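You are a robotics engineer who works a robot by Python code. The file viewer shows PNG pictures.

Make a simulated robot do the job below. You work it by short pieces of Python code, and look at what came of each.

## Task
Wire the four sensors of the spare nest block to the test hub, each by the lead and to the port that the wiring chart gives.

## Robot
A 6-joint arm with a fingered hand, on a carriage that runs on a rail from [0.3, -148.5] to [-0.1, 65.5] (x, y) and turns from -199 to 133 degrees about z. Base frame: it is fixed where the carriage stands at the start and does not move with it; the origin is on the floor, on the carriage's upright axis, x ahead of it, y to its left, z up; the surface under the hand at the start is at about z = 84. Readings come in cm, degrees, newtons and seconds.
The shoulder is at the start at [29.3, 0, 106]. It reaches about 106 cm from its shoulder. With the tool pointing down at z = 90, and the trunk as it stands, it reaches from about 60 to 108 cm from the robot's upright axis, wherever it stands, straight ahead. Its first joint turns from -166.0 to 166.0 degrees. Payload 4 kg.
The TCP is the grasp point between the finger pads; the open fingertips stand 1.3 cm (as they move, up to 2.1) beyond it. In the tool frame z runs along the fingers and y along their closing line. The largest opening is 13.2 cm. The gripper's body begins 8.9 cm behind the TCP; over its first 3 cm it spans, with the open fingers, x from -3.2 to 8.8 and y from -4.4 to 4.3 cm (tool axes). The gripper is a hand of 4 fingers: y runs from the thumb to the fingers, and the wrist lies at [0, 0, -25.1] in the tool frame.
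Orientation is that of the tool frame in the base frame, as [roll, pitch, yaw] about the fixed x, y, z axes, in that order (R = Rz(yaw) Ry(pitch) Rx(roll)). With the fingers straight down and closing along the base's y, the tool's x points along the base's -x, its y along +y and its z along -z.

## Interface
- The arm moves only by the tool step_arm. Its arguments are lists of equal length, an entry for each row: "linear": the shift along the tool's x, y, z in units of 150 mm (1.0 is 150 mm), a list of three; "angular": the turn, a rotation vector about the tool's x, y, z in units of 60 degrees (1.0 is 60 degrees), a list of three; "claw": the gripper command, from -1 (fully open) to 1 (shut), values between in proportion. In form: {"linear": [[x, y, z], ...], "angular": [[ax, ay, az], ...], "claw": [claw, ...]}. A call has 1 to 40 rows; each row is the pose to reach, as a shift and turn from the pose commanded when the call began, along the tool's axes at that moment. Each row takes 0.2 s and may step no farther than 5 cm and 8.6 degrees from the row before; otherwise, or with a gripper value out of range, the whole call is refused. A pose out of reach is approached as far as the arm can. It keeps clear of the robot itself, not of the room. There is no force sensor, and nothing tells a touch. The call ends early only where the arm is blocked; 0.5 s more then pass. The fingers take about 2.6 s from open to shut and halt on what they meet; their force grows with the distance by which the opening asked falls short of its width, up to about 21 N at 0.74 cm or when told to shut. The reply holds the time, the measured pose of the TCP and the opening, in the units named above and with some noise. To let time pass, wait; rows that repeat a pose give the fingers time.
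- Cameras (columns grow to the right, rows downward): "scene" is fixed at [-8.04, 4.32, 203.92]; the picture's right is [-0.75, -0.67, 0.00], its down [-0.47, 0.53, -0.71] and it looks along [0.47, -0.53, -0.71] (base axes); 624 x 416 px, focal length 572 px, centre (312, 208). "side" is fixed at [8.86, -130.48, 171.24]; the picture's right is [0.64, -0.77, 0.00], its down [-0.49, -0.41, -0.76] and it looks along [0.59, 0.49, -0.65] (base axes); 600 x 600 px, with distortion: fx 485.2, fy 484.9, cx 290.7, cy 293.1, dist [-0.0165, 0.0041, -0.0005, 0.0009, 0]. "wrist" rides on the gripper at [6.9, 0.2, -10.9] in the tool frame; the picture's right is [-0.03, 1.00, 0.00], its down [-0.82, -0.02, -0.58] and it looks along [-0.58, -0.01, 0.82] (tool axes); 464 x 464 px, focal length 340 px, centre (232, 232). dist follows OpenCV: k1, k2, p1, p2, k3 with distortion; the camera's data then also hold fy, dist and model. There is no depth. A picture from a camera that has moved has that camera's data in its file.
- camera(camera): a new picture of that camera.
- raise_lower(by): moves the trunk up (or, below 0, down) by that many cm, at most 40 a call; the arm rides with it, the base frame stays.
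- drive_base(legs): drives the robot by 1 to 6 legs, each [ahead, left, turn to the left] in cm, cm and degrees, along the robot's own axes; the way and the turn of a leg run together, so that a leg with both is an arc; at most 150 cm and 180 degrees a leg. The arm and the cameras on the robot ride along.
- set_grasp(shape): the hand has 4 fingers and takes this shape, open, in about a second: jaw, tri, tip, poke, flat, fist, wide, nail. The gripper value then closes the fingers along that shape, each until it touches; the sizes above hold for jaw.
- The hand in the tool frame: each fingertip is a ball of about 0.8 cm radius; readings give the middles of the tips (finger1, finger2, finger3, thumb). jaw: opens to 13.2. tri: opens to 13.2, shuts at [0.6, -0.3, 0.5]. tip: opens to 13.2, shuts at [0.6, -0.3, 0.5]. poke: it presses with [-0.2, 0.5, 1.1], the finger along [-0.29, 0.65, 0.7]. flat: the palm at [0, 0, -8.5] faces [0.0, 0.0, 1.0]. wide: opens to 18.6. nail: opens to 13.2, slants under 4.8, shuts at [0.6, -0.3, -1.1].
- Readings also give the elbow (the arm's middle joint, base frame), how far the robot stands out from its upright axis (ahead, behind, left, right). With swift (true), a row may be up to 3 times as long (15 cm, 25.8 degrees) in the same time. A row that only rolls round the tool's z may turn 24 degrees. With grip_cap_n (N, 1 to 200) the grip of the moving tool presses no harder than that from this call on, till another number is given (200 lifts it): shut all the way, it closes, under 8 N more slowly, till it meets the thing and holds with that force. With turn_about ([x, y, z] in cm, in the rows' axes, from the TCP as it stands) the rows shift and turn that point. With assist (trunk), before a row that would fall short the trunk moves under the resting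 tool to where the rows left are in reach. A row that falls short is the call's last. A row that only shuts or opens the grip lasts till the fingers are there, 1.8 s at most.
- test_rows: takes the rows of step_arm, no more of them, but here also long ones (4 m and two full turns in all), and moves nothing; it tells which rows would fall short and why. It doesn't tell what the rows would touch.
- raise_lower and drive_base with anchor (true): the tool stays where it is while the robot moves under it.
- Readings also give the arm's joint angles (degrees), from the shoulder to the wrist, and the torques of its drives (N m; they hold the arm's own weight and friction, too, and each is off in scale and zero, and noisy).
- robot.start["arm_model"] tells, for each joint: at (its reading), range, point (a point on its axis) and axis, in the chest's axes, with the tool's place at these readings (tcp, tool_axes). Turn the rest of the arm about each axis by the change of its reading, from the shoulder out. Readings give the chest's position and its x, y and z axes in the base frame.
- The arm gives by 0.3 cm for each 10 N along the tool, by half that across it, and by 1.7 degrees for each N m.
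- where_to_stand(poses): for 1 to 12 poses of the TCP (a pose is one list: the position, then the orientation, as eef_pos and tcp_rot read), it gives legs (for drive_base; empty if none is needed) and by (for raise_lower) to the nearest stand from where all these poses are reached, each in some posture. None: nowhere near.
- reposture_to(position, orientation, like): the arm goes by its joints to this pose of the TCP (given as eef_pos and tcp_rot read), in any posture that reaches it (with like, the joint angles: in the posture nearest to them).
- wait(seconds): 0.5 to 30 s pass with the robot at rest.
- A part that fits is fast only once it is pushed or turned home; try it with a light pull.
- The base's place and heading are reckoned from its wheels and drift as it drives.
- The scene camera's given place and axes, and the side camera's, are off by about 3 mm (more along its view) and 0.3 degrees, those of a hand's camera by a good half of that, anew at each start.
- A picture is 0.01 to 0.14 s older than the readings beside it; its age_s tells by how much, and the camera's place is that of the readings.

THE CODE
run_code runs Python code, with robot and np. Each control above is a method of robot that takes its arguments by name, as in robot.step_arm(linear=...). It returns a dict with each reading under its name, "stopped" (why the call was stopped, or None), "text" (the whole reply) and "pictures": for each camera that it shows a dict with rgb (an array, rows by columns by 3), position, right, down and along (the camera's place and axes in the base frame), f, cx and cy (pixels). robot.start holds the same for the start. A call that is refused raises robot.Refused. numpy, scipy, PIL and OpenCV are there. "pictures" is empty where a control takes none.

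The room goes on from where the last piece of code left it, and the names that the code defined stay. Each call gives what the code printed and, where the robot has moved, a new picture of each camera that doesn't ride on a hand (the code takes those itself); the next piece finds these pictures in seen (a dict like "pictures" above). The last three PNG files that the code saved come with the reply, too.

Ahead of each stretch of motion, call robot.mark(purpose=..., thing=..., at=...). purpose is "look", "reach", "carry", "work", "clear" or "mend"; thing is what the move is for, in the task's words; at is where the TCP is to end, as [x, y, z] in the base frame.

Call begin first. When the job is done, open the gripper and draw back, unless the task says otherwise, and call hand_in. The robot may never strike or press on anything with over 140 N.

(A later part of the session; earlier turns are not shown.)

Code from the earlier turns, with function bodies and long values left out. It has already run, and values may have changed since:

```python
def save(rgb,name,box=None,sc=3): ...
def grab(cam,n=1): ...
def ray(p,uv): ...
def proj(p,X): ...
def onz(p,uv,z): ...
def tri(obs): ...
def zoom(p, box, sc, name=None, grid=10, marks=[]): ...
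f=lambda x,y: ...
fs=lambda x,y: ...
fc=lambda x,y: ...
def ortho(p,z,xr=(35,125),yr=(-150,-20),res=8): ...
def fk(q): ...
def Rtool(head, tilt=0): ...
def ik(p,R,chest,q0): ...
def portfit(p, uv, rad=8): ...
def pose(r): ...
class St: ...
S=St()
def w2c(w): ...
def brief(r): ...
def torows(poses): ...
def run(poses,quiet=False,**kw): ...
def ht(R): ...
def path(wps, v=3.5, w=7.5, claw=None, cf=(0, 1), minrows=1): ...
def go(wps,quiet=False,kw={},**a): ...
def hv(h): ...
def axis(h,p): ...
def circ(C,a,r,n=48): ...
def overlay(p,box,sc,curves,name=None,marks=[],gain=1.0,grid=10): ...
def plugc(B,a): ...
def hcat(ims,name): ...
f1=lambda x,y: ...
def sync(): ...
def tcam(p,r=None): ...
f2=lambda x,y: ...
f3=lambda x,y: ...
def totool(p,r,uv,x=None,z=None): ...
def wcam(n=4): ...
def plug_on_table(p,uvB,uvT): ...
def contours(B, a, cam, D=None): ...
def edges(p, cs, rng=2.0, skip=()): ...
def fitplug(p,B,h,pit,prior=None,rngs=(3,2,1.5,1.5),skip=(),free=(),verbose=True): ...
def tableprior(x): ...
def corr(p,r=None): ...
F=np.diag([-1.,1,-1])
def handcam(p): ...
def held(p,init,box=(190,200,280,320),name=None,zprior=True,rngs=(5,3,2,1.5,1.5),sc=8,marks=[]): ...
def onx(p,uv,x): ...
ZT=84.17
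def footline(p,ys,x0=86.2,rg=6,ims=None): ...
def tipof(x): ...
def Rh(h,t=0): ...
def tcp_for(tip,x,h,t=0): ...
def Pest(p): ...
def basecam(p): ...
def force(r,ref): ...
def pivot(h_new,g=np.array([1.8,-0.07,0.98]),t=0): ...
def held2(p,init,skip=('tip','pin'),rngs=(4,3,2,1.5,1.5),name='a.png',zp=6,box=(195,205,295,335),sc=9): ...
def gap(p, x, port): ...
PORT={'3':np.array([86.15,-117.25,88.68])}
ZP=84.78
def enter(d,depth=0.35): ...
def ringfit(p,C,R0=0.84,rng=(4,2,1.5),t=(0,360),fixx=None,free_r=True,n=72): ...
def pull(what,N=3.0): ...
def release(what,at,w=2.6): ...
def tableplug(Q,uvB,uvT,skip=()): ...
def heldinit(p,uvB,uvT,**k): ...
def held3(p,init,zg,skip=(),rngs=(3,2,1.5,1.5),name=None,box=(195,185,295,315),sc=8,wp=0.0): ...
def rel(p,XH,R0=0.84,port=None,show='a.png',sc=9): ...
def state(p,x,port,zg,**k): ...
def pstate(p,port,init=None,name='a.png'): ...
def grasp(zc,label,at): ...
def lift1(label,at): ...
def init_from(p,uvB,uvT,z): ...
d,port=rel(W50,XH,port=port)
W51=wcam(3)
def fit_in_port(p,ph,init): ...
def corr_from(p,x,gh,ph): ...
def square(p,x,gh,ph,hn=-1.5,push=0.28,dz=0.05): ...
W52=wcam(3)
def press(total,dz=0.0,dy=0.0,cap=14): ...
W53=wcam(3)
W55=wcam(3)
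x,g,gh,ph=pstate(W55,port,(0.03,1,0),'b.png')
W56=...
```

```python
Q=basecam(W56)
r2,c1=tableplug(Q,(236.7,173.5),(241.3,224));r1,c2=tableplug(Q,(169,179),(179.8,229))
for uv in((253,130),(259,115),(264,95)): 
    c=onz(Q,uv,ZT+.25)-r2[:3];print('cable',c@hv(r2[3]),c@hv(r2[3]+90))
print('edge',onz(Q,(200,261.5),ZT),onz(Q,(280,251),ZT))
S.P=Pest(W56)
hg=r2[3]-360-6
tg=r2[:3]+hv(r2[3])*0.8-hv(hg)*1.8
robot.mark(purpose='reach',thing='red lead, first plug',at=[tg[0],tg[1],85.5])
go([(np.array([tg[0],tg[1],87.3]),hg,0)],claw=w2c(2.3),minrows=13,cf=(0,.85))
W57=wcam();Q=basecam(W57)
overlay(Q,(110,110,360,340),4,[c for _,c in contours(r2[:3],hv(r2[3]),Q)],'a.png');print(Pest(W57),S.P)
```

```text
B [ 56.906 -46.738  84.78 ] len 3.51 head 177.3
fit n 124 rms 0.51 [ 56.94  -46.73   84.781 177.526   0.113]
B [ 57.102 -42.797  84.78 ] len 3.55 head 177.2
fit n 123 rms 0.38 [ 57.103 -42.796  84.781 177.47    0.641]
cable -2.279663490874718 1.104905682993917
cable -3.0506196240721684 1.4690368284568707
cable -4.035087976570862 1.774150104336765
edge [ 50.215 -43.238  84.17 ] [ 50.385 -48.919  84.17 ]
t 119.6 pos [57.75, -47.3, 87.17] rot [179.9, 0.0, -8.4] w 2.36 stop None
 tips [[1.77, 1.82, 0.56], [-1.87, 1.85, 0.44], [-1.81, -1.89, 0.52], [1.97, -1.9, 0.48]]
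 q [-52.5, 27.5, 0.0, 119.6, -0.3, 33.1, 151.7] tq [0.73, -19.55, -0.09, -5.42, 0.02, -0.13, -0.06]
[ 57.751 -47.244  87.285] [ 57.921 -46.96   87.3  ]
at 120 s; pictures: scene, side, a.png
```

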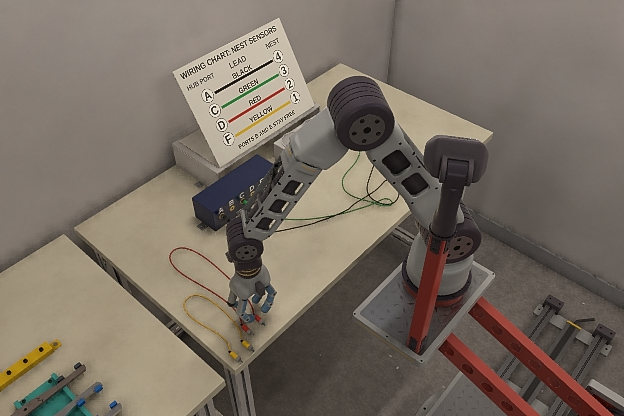

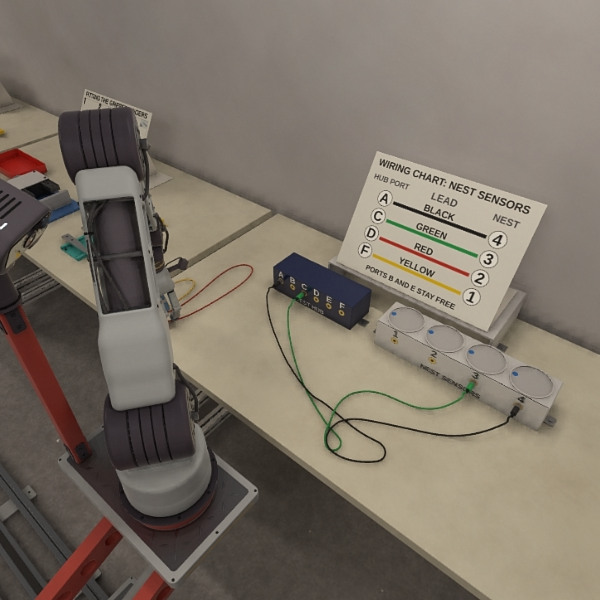

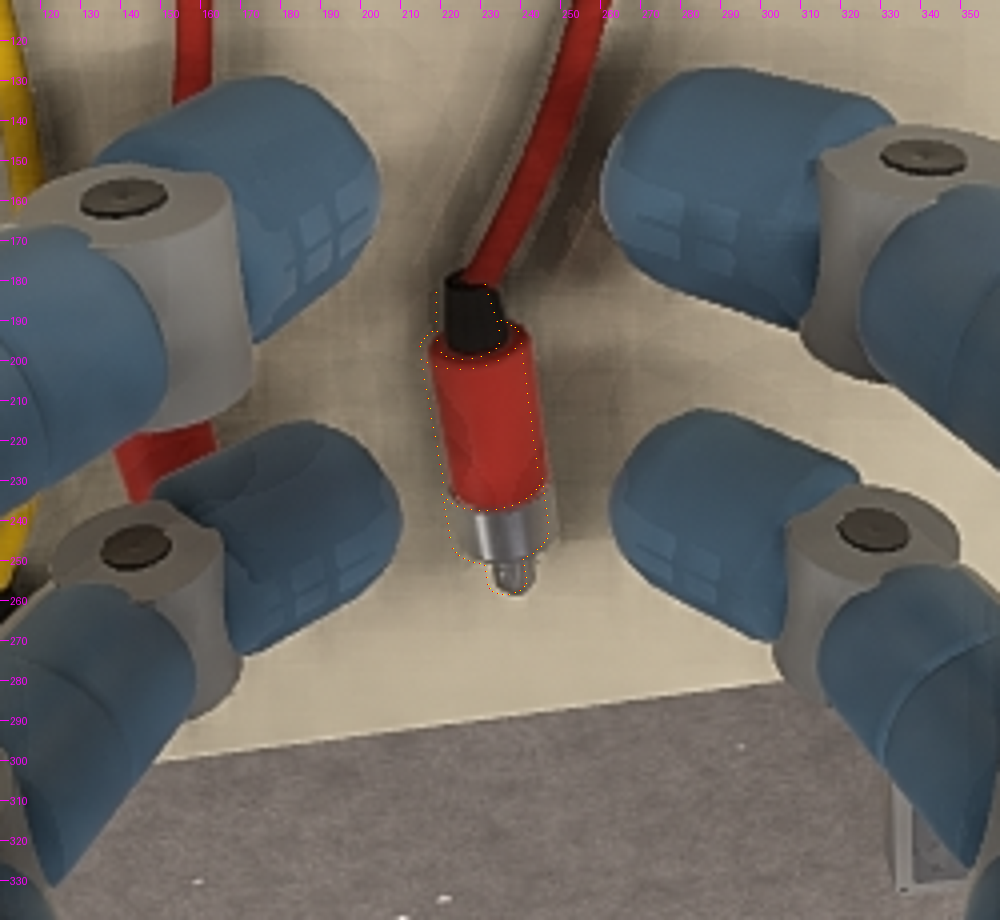

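```python
REF=S.r['joint torques']
p=S.P-hv(hg+90)*0.13-hv(hg)*0.1;p[2]=85.25
go([(np.array([p[0],p[1],86.4]),hg,0),(p,hg,0)],v=0.8)
print(force(S.r,REF))
run([(p,S.R,1.0),(p,S.R,1.0),(p,S.R,1.0),(p,S.R,1.0)],grip_cap_n=5)
Wg=wcam(2);print(force(S.r,REF),Pest(Wg));ZG=ZP-Pest(Wg)[2];print(ZG)
overlay(Wg,(150,130,330,310),5,[],'a.png',gain=1.2)
```

```text
t 120.7 pos [57.95, -46.68, 85.42] rot [180.0, 0.1, -8.4] w 2.41 stop None
 tips [[1.8, 1.86, 0.51], [-1.87, 1.85, 0.44], [-1.8, -2.01, 0.47], [1.79, -1.9, 0.47]]
 q [-52.4, 29.8, 0.0, 119.4, 0.0, 30.8, 151.4] tq [1.43, -17.83, -0.1, -4.29, -0.21, -0.15, -0.08]
[ 1.109 -1.017 -4.147]
t 122.4 pos [57.99, -46.92, 85.74] rot [180.0, -0.4, -8.5] w 0.0 stop None
 tips [[1.72, 0.89, 0.73], [-1.88, 1.38, 0.48], [-1.84, -1.39, 0.52], [1.82, -0.51, 0.81]]
 q [-52.5, 29.6, 0.0, 119.5, -0.8, 30.9, 152.2] tq [-0.51, -15.75, -0.4, -4.02, 0.04, -0.27, 0.03]
[-0.922  1.158 -8.041] [ 57.982 -46.905  85.626]
-0.8461883082983235
at 123 s; pictures: scene, side, a.png
```

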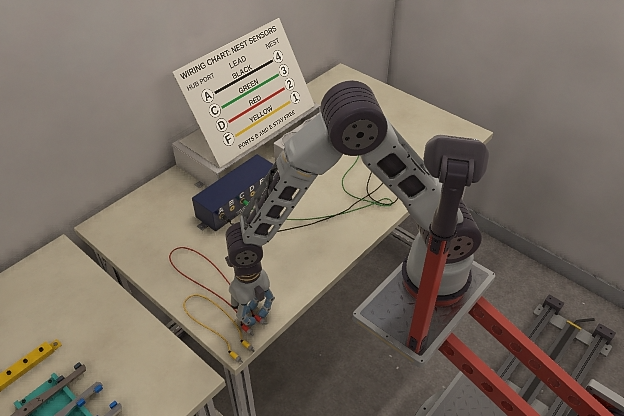

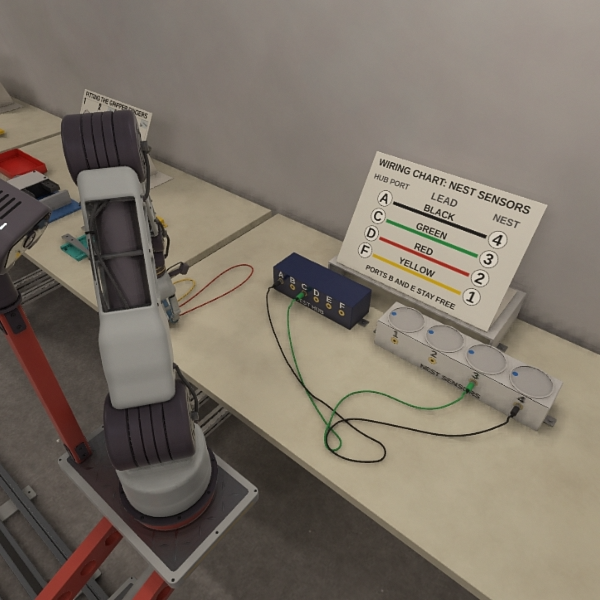

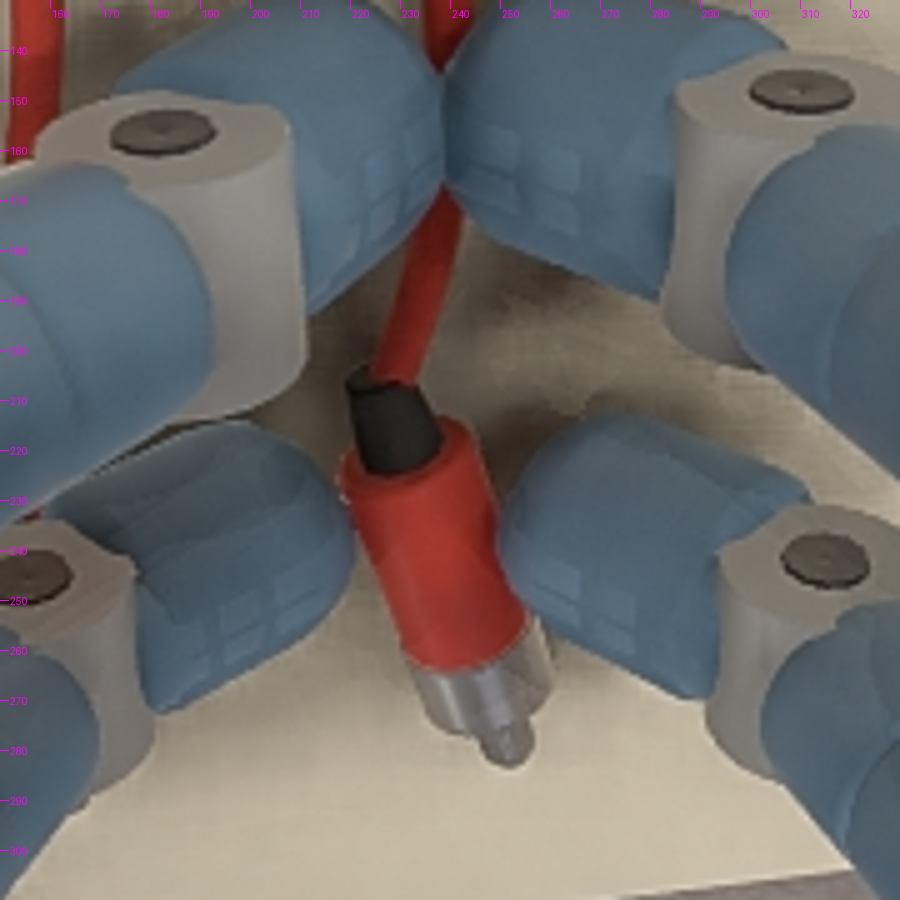

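```python
Wa=wcam(2)
robot.mark(purpose='mend',thing='red lead, seat the grip',at=list(S.P))
pr=np.array([-1.8,0,-0.7])
pn=S.P+Rh(S.h,0)@pr-Rh(S.h,-4.5)@pr+[0,0,0.05]
go([(pn,S.h,-4.5)],w=2.5,minrows=2)
Wg=wcam(2);print(force(S.r,REF),Pest(Wg))
Q=basecam(Wg)
for t in S.r['fingertips']: print((Pest(Wg)+Wg['R']@np.array(t)))
hcat([overlay(Wa,(170,130,310,310),5,[],gain=1.2),overlay(Wg,(170,130,310,310),5,[],gain=1.2)],'a.png')
```

```text
t 123.5 pos [57.91, -46.9, 85.65] rot [179.8, -4.3, -8.4] w 0.0 stop None
 tips [[1.79, 0.93, 0.51], [-1.83, 1.17, 0.37], [-1.78, -1.23, 0.43], [1.79, -0.43, 0.66]]
 q [-54.5, 29.0, 0.0, 120.9, -8.2, 28.5, 160.8] tq [-1.0, -15.76, -0.33, -3.15, 0.37, -0.16, 0.01]
[-2.868  1.628 -8.564] [ 57.877 -47.02   85.578]
[ 59.545 -48.208  85.207]
[ 55.928 -47.917  85.076]
[ 56.333 -45.551  85.012]
[ 59.755 -46.865  85.053]
at 123 s; pictures: scene, side, a.png
```

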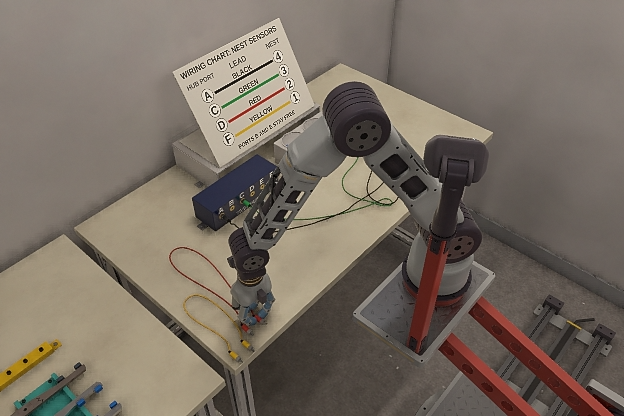

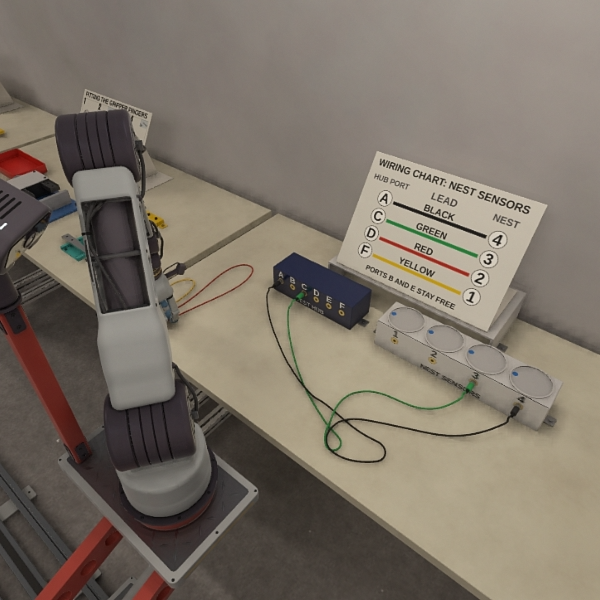

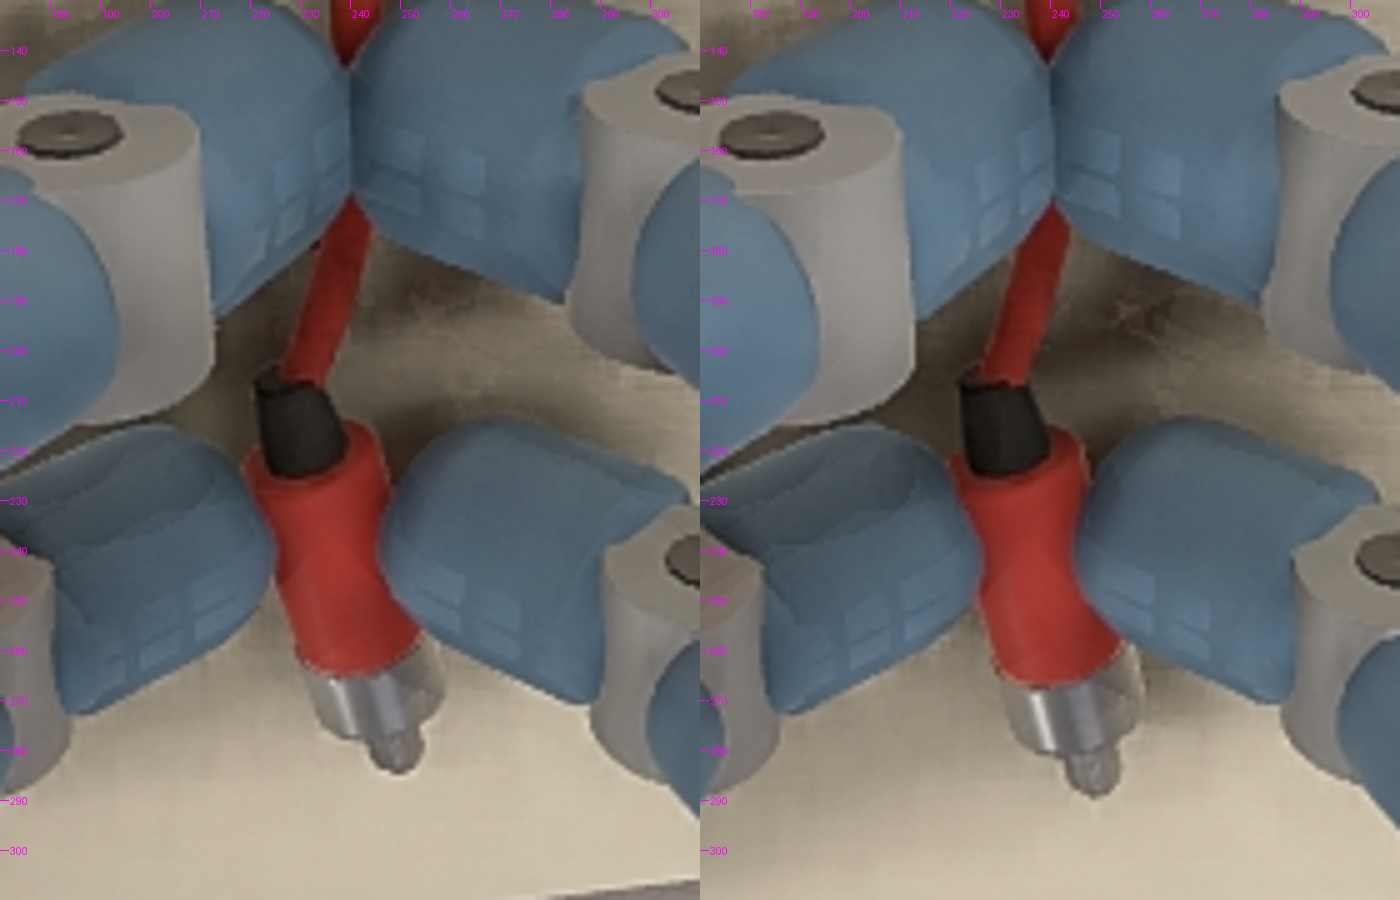

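```python
p=S.P+[0,0,0.08];c=w2c(1.8)
run([(p,S.R,c),(p,S.R,c)],grip_cap_n=5)
print(force(S.r,REF))
run([(p,S.R,1.0),(p,S.R,1.0),(p,S.R,1.0),(p,S.R,1.0)],grip_cap_n=5)
Wg=wcam(2);print(force(S.r,REF),Pest(Wg))
for t in S.r['fingertips']: print((Pest(Wg)+Wg['R']@np.array(t)))
overlay(Wg,(150,130,330,310),5,[],'a.png',gain=1.2)
```

```text
t 125.0 pos [57.84, -46.87, 85.6] rot [179.9, -4.2, -8.5] w 1.78 stop None
 tips [[1.82, 1.66, 0.54], [-1.78, 1.66, 0.51], [-1.87, -1.61, 0.44], [1.84, -1.69, 0.52]]
 q [-54.6, 28.9, 0.0, 121.0, -8.0, 28.6, 160.7] tq [0.51, -15.64, -0.72, -3.05, 0.03, -0.05, -0.01]
[-0.493 -0.187 -8.8  ]
t 126.5 pos [57.81, -46.86, 85.52] rot [179.9, -4.3, -8.5] w 0.0 stop None
 tips [[1.8, 0.7, 0.7], [-1.81, 1.2, 0.31], [-1.83, -1.14, 0.32], [1.8, -0.25, 0.6]]
 q [-54.6, 29.0, 0.0, 121.0, -8.2, 28.5, 160.9] tq [0.58, -15.79, -0.28, -3.52, 0.04, -0.22, -0.07]
[-0.04   0.35  -8.629] [ 57.815 -46.881  85.548]
[ 59.538 -47.847  84.986]
[ 55.875 -47.805  85.105]
[ 56.202 -45.488  85.09 ]
[ 59.671 -46.906  85.084]
at 127 s; pictures: scene, side, a.png
```

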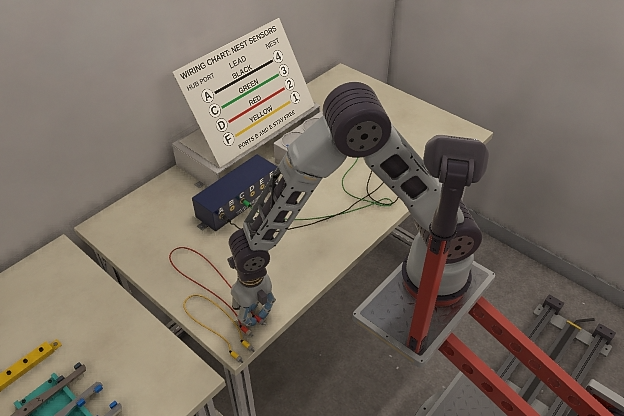

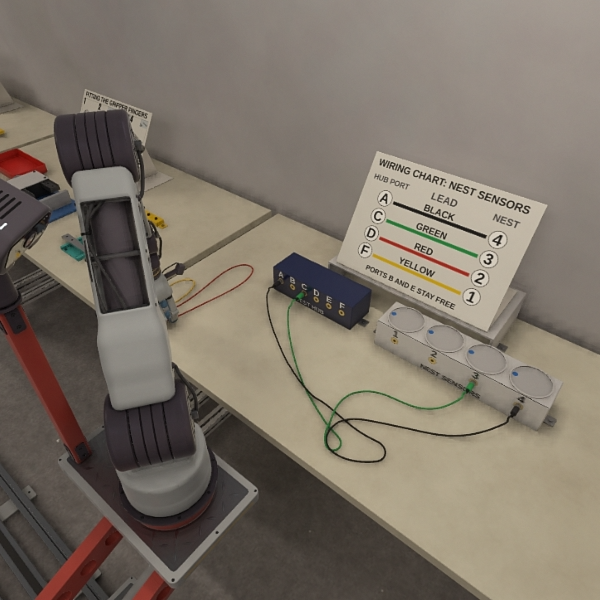

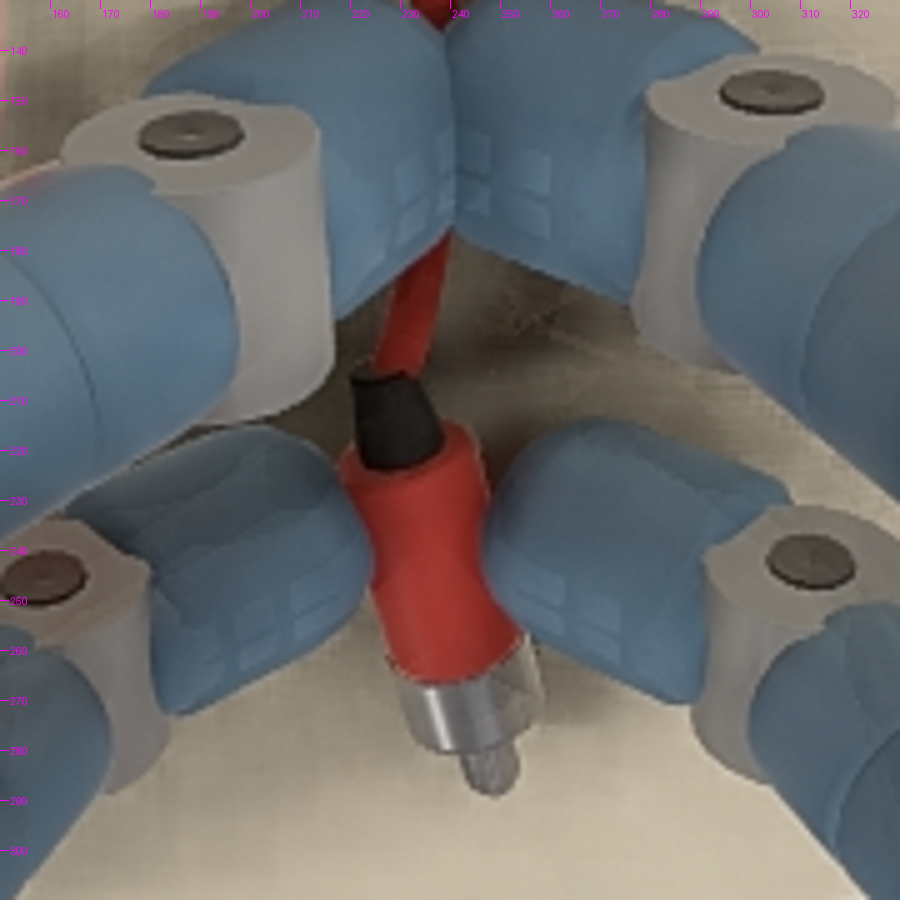

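```python
robot.mark(purpose='carry',thing='red lead, plug for port D',at=[80.5,-74.2,89.4])
p=S.P.copy()
run([(p+[0,0,.25],S.R,1.0),(p+[0,0,.7],S.R,1.0),(p+[0,0,1.4],S.R,1.0)])
W58=wcam();print(force(S.r,REF))
BOX=(195,190,295,320)
gz=(Wg['R']@F)[2];ZG=((ZP-Pest(Wg)[2])-gz[0]*1.8)/gz[2];print('ZG',ZG)
i0=init_from(Wg,(232,222),(248.3,284.5),ZG);i0[4]=4.3
xa,ia=held3(Wg,i0,ZG,box=BOX,sc=7);XH,ib=held3(W58,xa,ZG,box=BOX,sc=7);hcat([ia,ib],'a.png')
```

```text
t 127.6 pos [57.72, -46.85, 86.55] rot [179.8, -4.4, -8.6] w 0.0 stop None
 tips [[1.83, 0.59, 0.6], [-1.84, 1.23, 0.53], [-1.73, -1.27, 0.53], [1.8, -0.25, 0.6]]
 q [-54.8, 27.7, 0.0, 120.8, -8.3, 30.0, 161.0] tq [0.2, -19.29, -0.29, -5.81, -0.01, -0.01, 0.0]
[-0.455 -0.102  0.821]
ZG -0.635009277322235
fit n 102 rms 0.6 [ 1.034 -0.234 -0.713 12.304  5.638]
 tip [ 4.486  0.519 -0.364] grip [ 1.8   -0.067 -0.635] tip px [248.876 285.572]
fit n 102 rms 0.58 [ 0.998 -0.227 -0.723 11.219  6.038]
 tip [ 4.461  0.46  -0.349] grip [ 1.8   -0.068 -0.636] tip px [247.629 285.425]
at 128 s; pictures: scene, side, a.png
```

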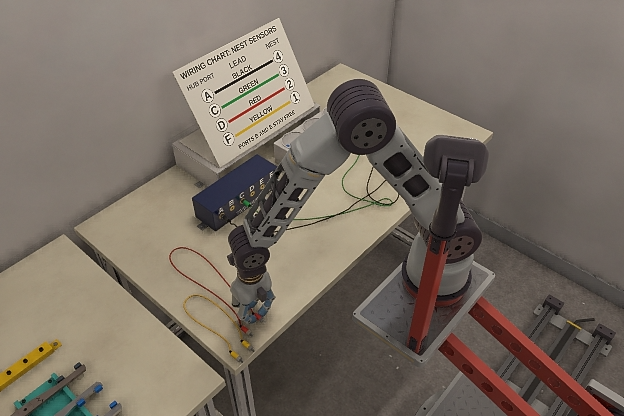

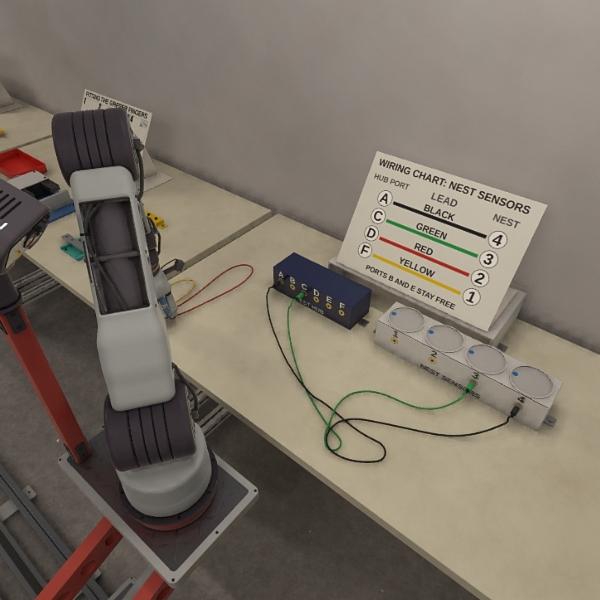

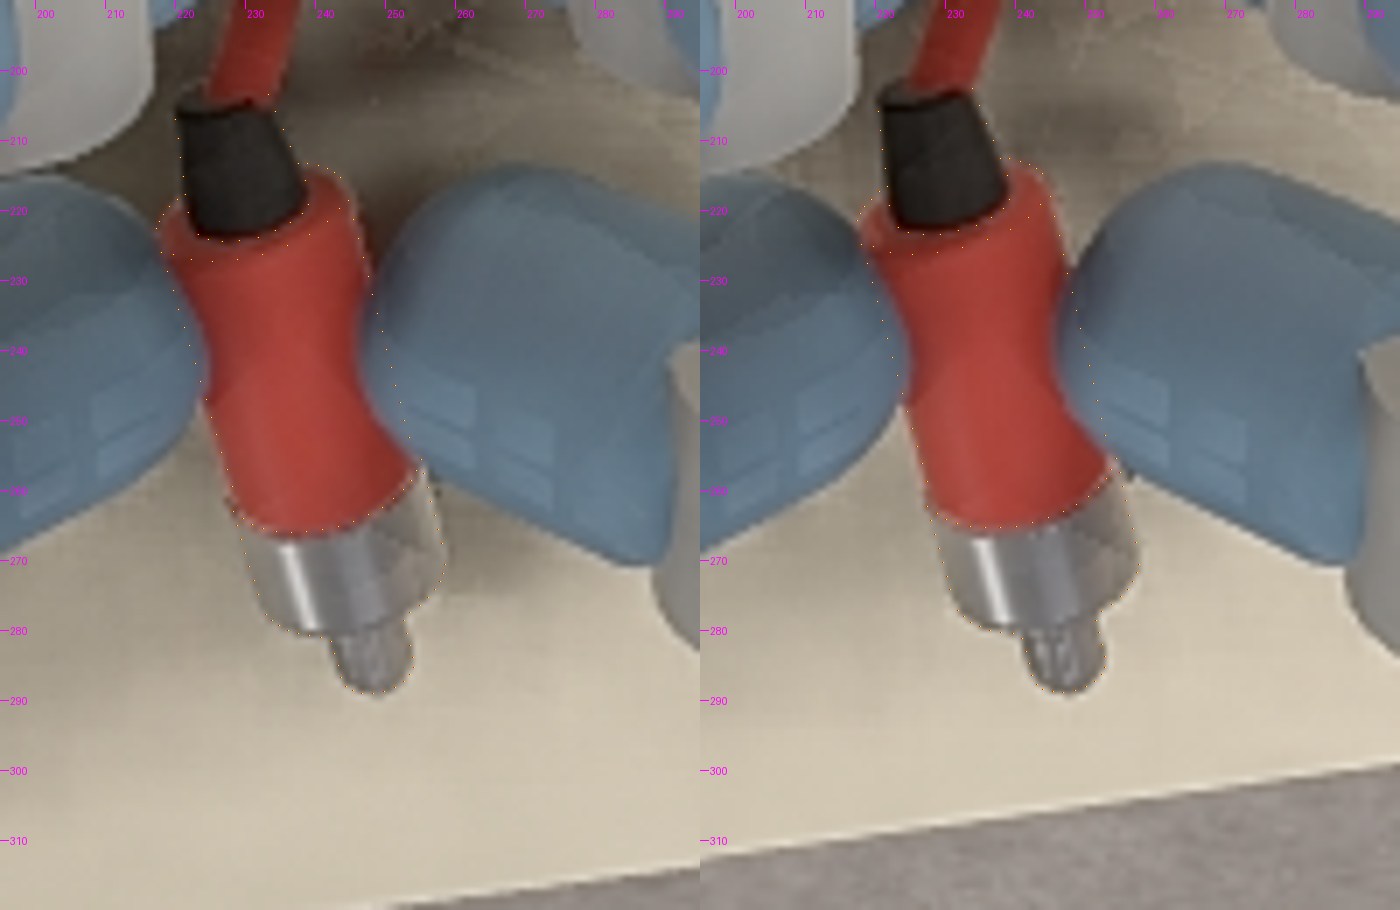

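```python
XW=85.92;port=np.array([XW,-74.34,88.68])
S.P=Pest(W58)
he=-8;te=-5.3
tg=tcp_for(port-[0.9,0,0],XH,he,te)
robot.mark(purpose='carry',thing='red lead, plug for port D',at=list(tg))
wp=[(np.array([60,-49.5,92.]),-170,-4.5),(np.array([68,-64,97.]),-95,-4.5),(np.array([75.5,-74.8,94.]),-30,-5),(tg+[-1.8,-0.2,0.6],he-2,te),(tg,he,te)]
go(wp,v=3.0,w=8)
W59=wcam()
REF=S.r['joint torques']
d,port=rel(W59,XH,port=port)
zoom(W59,(0,0,464,464),2,'b.png',grid=50)
```

```text
t 133.4 pos [80.53, -74.21, 89.31] rot [-180.0, -5.5, 171.7] w 0.0 stop None
 tips [[1.83, 0.59, 0.6], [-1.84, 1.23, 0.53], [-1.73, -1.27, 0.53], [1.8, -0.25, 0.6]]
 q [-9.9, 32.4, 0.0, 105.4, 2.4, 47.5, -72.9] tq [0.73, -21.91, -0.34, -6.03, -0.05, 0.0, -0.01]
port [ 85.92  -74.306  88.668   0.839] 72 0.11 tip [ 84.963 -74.478  88.579] port-tip [0.957 0.172 0.089] Pest [ 80.536 -74.301  89.357] cmd [ 80.589 -74.182  89.44 ]
at 133 s; pictures: scene, side, a.png, b.png
```

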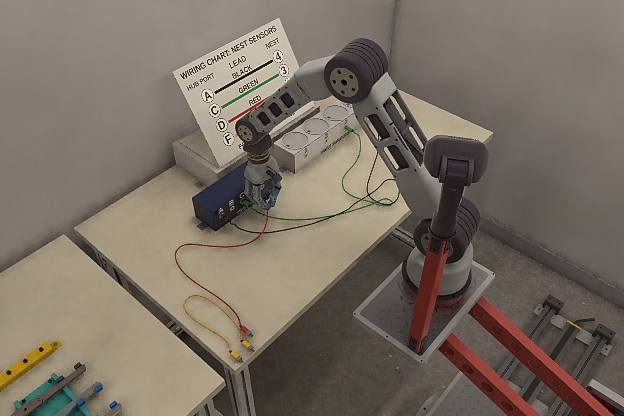

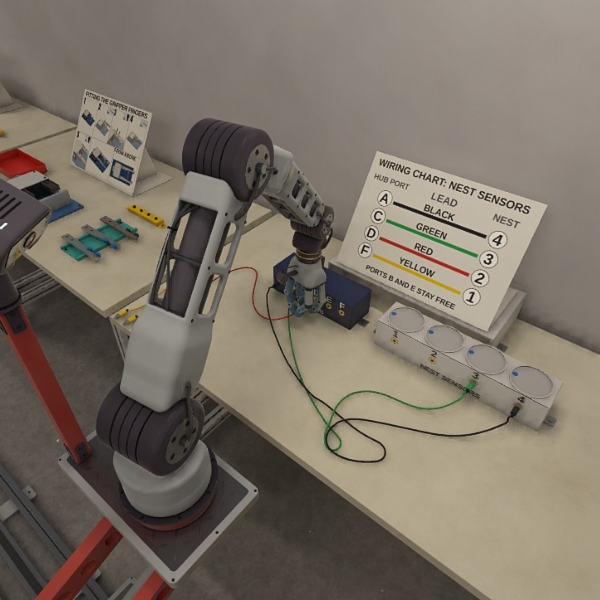

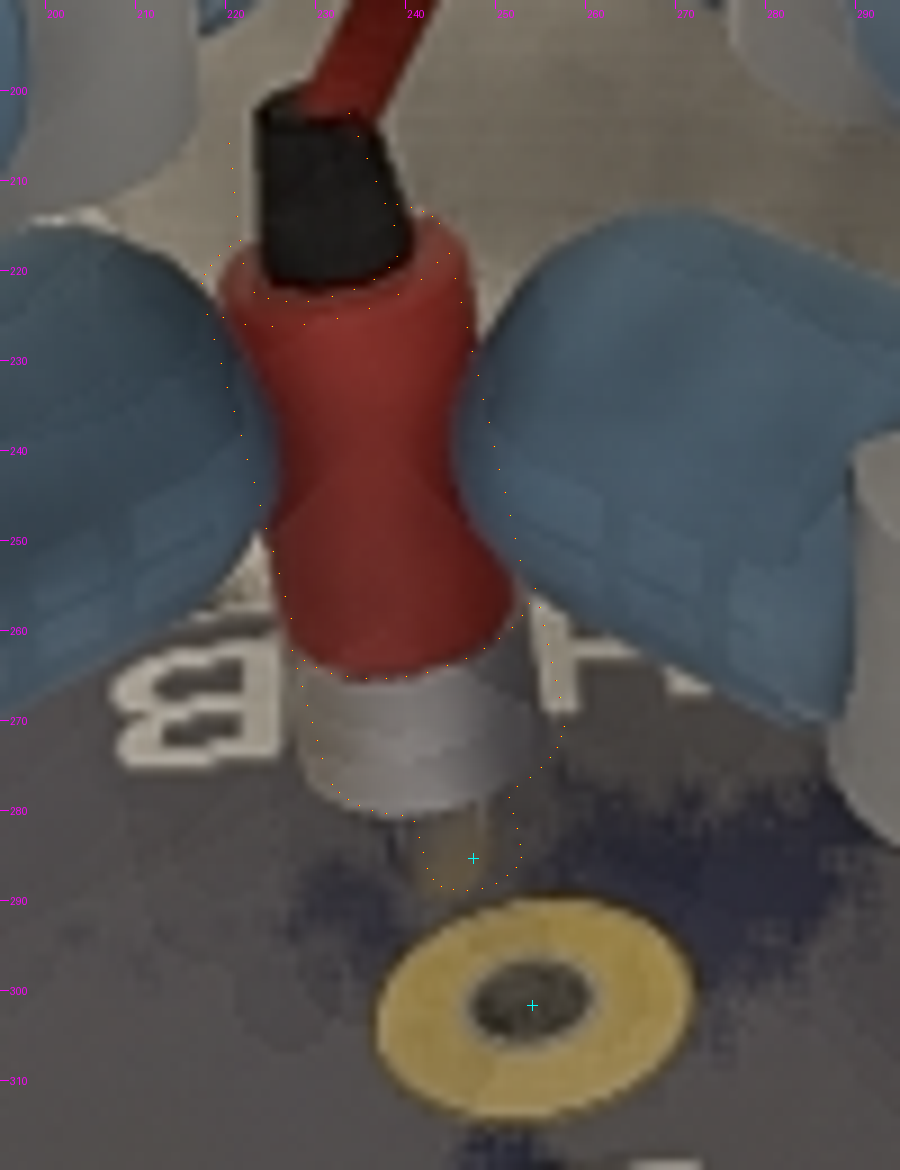

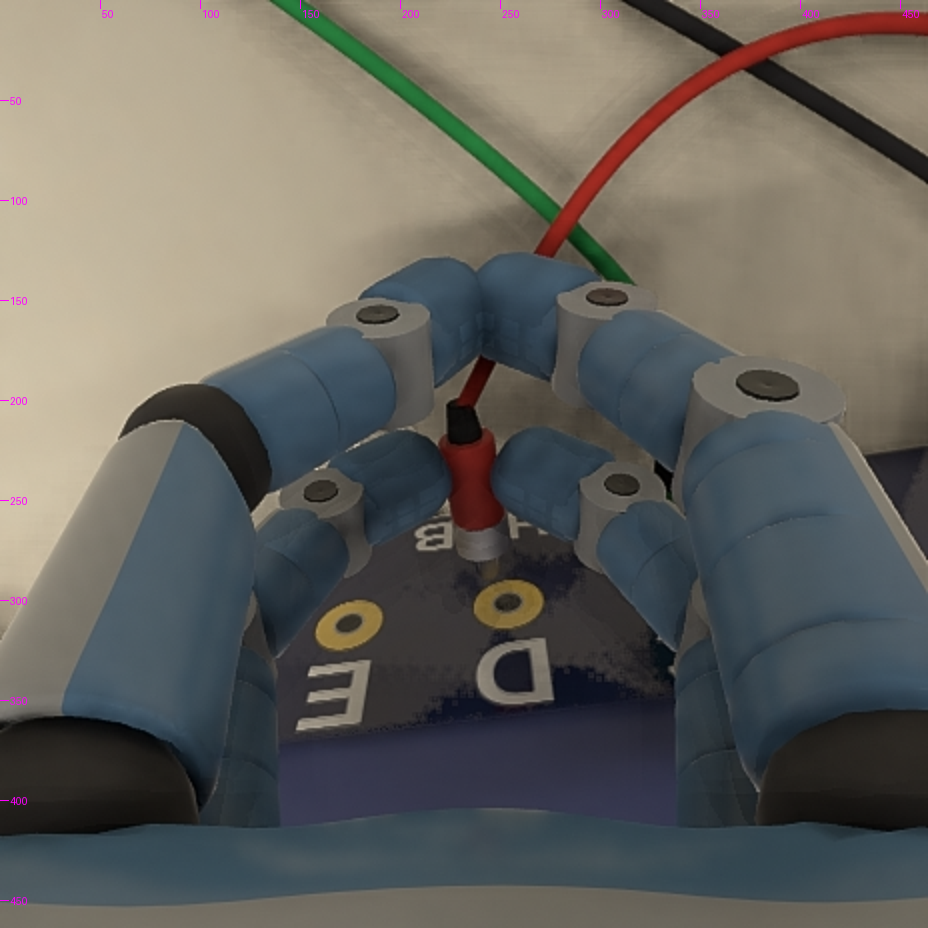

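```python
XH,ib=held3(W59,XH+[0,0.06,0,-3.5,1],ZG-0.02,box=BOX,sc=7)
d,port=rel(W59,XH,port=port)
print('axis',basecam(W59)['M']@axis(XH[3],XH[4]))
```

```text
fit n 98 rms 0.6 [ 1.    -0.148 -0.754  7.368  6.874]
 tip [ 4.495  0.304 -0.329] grip [ 1.8   -0.045 -0.657] tip px [244.294 286.321]
port [ 85.92  -74.306  88.668   0.839] 72 0.11 tip [ 84.976 -74.637  88.596] port-tip [0.944 0.332 0.072] Pest [ 80.536 -74.301  89.357] cmd [ 80.589 -74.182  89.44 ]
axis [ 1.    -0.016  0.024]
at 133 s; pictures: a.png
```

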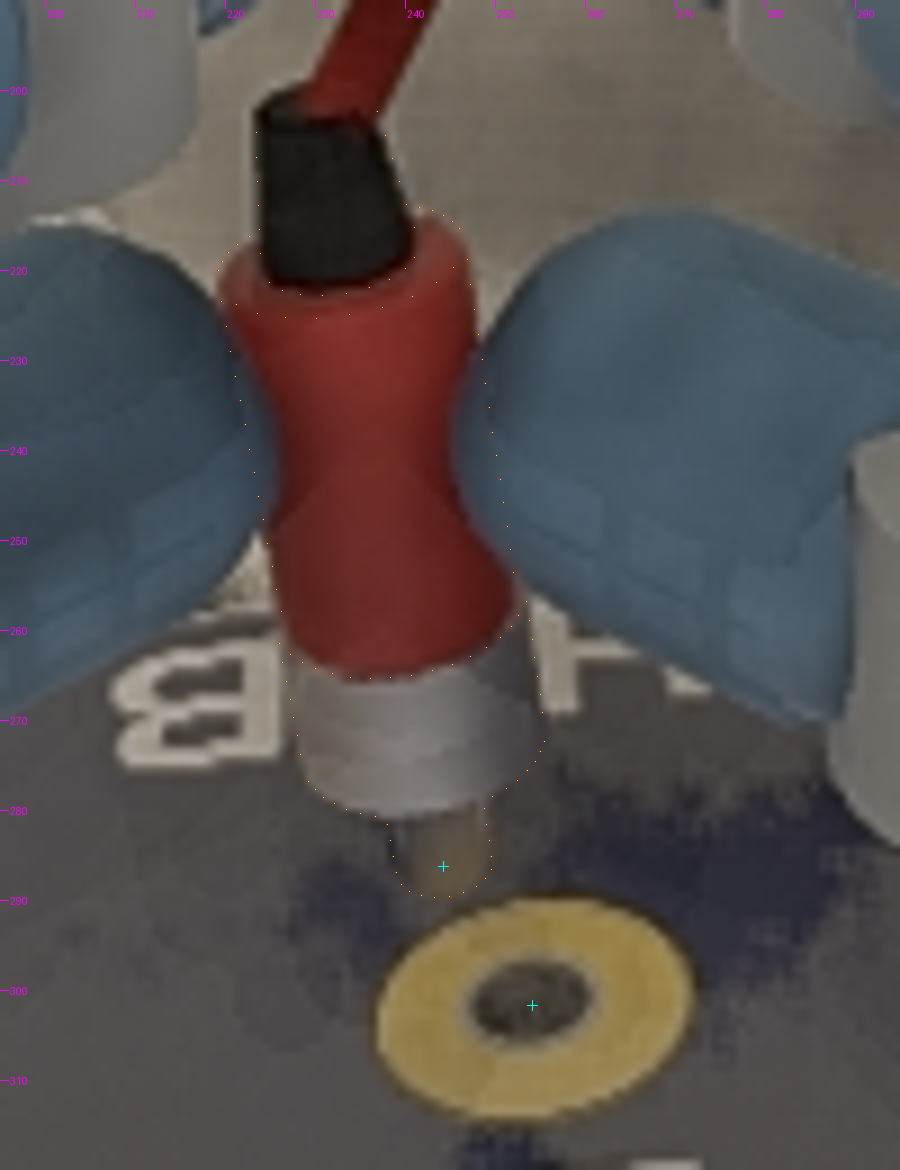

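```python
robot.mark(purpose='work',thing='red plug into port D',at=list(S.P+[1.8,0.3,0.1]))
def enter2(d,XH,hn,tn,depth=0.35):
    p=S.P+Rh(S.h,S.t)@tipof(XH)-Rh(hn,tn)@tipof(XH)
    go([(p+d-[0.35,0,0],hn,tn),(p+d+[depth,0,0],hn,tn)],v=0.3,w=2)
enter2(d,XH,-6.0,-6.5)
W60=wcam(3)
x,g,gh,ph=pstate(W60,port,(0.65,XH[3],XH[4]));print(corr_from(W60,x,gh,ph))
```

```text
t 135.0 pos [81.86, -74.11, 89.55] rot [-179.9, -6.7, 173.7] w 0.0 stop None
 tips [[1.83, 0.59, 0.6], [-1.81, 1.07, 0.51], [-1.81, -1.03, 0.39], [1.8, -0.25, 0.6]]
 q [-9.9, 34.2, 0.0, 101.8, 2.4, 50.4, -74.8] tq [0.86, -22.91, -0.33, -7.94, -0.1, -0.5, -0.08]
port in hand [ 4.127  0.206 -0.22 ] 40 0.2
 fit [ 1.064 -0.139 -1.287  6.408 19.068] gap 0.5 grip [ 1.8   -0.057 -1.031]
 axis [ 0.977 -0.001  0.215] F [2.257 0.141 1.955] Pest [ 81.849 -74.122  89.523] cmd [ 81.891 -74.007  89.605]
[ 0.    -0.002  0.533]
at 135 s; pictures: scene, side, a.png
```

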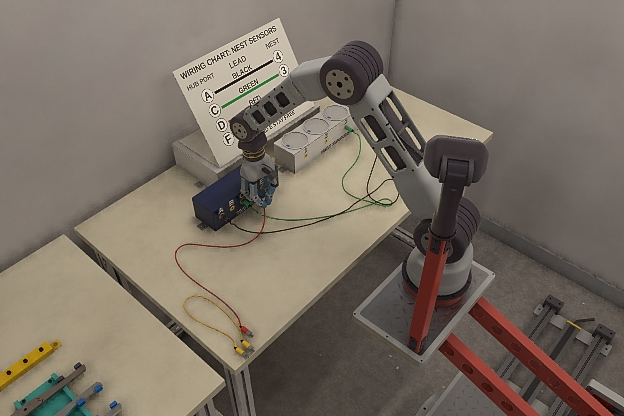

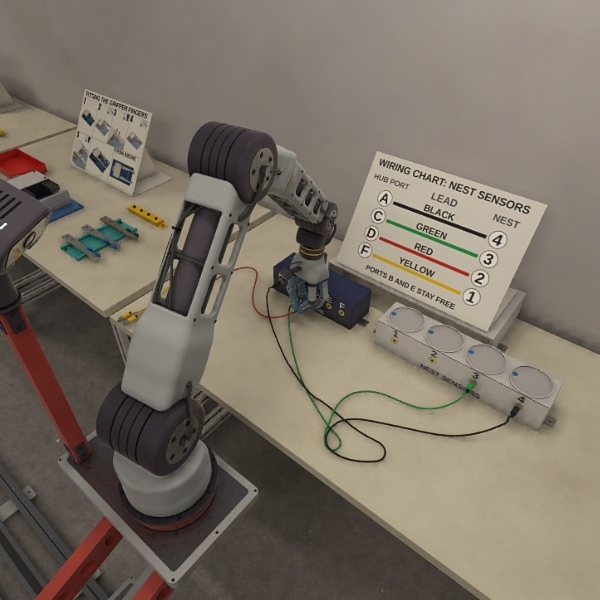

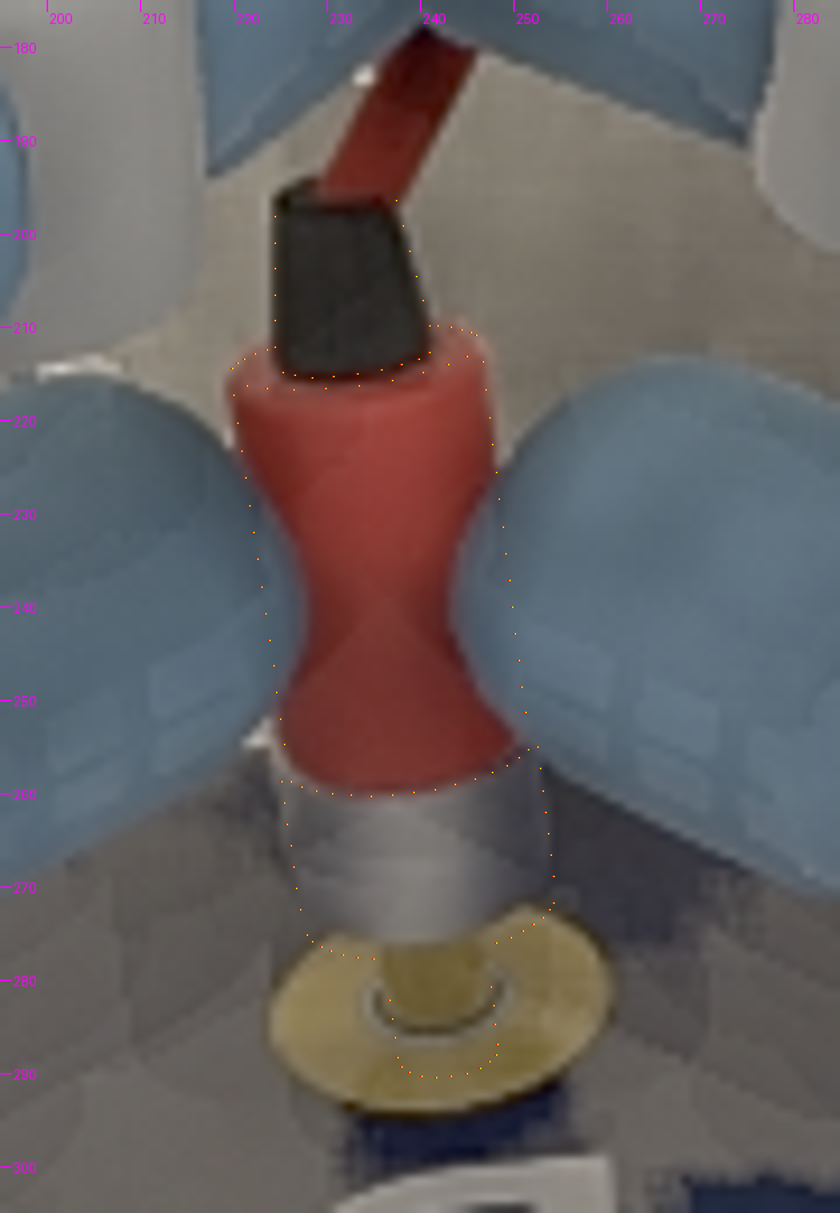

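```python
Wb=wcam(6);H=handcam(Wb);Q=basecam(Wb)
ims=[]
for zg in(-0.65,-0.85,-1.05):
    i0=init_from(Wb,(233.3,215),(242.3,281.5),zg);i0[4]=7
    xx,im=held3(Wb,i0,zg,skip=('tip',),box=(205,185,275,305),sc=6);ims.append(im)
    print('  base tip',Pest(Wb)+Q['M']@tipof(xx),'axis',Q['M']@axis(xx[3],xx[4]))
hcat(ims,'a.png')
rf,n,e,c=ringfit(Q,port,R0=0.84,fixx=XW);print(rf,n,e,proj(Q,rf[:3]),Pest(Wb))
SD1=grab('side',6);SC1=grab('scene',6)
hcat([zoom(SD1,(280,265,340,325),10),zoom(SC1,(215,305,275,365),10)],'b.png')
```

```text
fit n 53 rms 0.6 [ 0.958 -0.153 -0.841  6.512 12.699]
 tip [ 4.398  0.24  -0.061] grip [ 1.8   -0.057 -0.65 ] tip px [243.054 288.973]
  base tip [ 86.251 -74.335  89.029] axis [0.994 0.002 0.106]
fit n 60 rms 0.64 [ 0.873 -0.16  -0.899  5.413  3.037]
 tip [ 4.403  0.174 -0.711] grip [ 1.8   -0.073 -0.85 ] tip px [241.311 279.259]
  base tip [ 86.173 -74.394  88.383] axis [ 0.998 -0.016 -0.062]
fit n 56 rms 0.67 [ 0.988 -0.176 -1.156  5.901  7.466]
 tip [ 4.489  0.186 -0.695] grip [ 1.8   -0.092 -1.049] tip px [241.593 280.819]
  base tip [ 86.262 -74.391  88.389] axis [ 1.    -0.008  0.015]
[ 85.92  -74.333  88.769   0.837] 65 0.1353773158805905 [242.096 279.751] [ 81.889 -74.092  89.598]
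at 136 s; pictures: a.png, b.png
```

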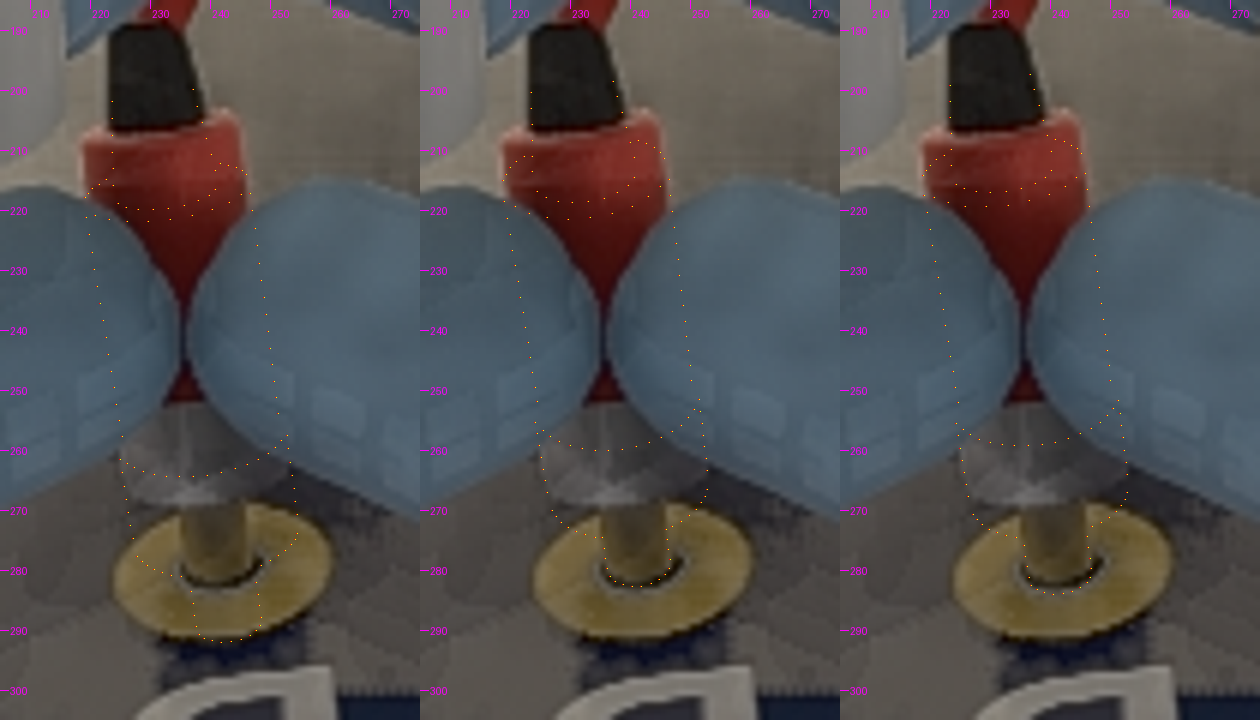

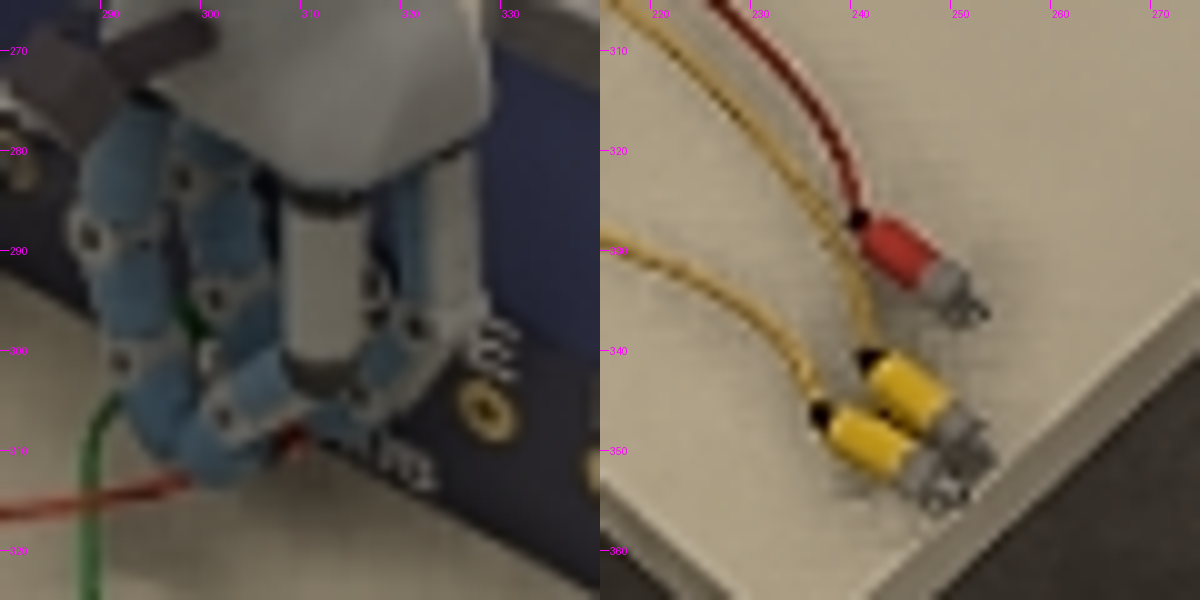

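```python
Wb=wcam(3)
zoom(Wb,(130,20,350,320),4,'a.png')
SD1=grab('side',6);SC1=grab('scene',6)
hcat([zoom(SD1,(275,275,335,335),10),zoom(SC1,(235,175,295,235),10)],'b.png')
print(Wb['position'],Wb['age_s'])
```

```text
[ 76.541 -73.452 101.508] 0.109
at 136 s; pictures: a.png, b.png
```

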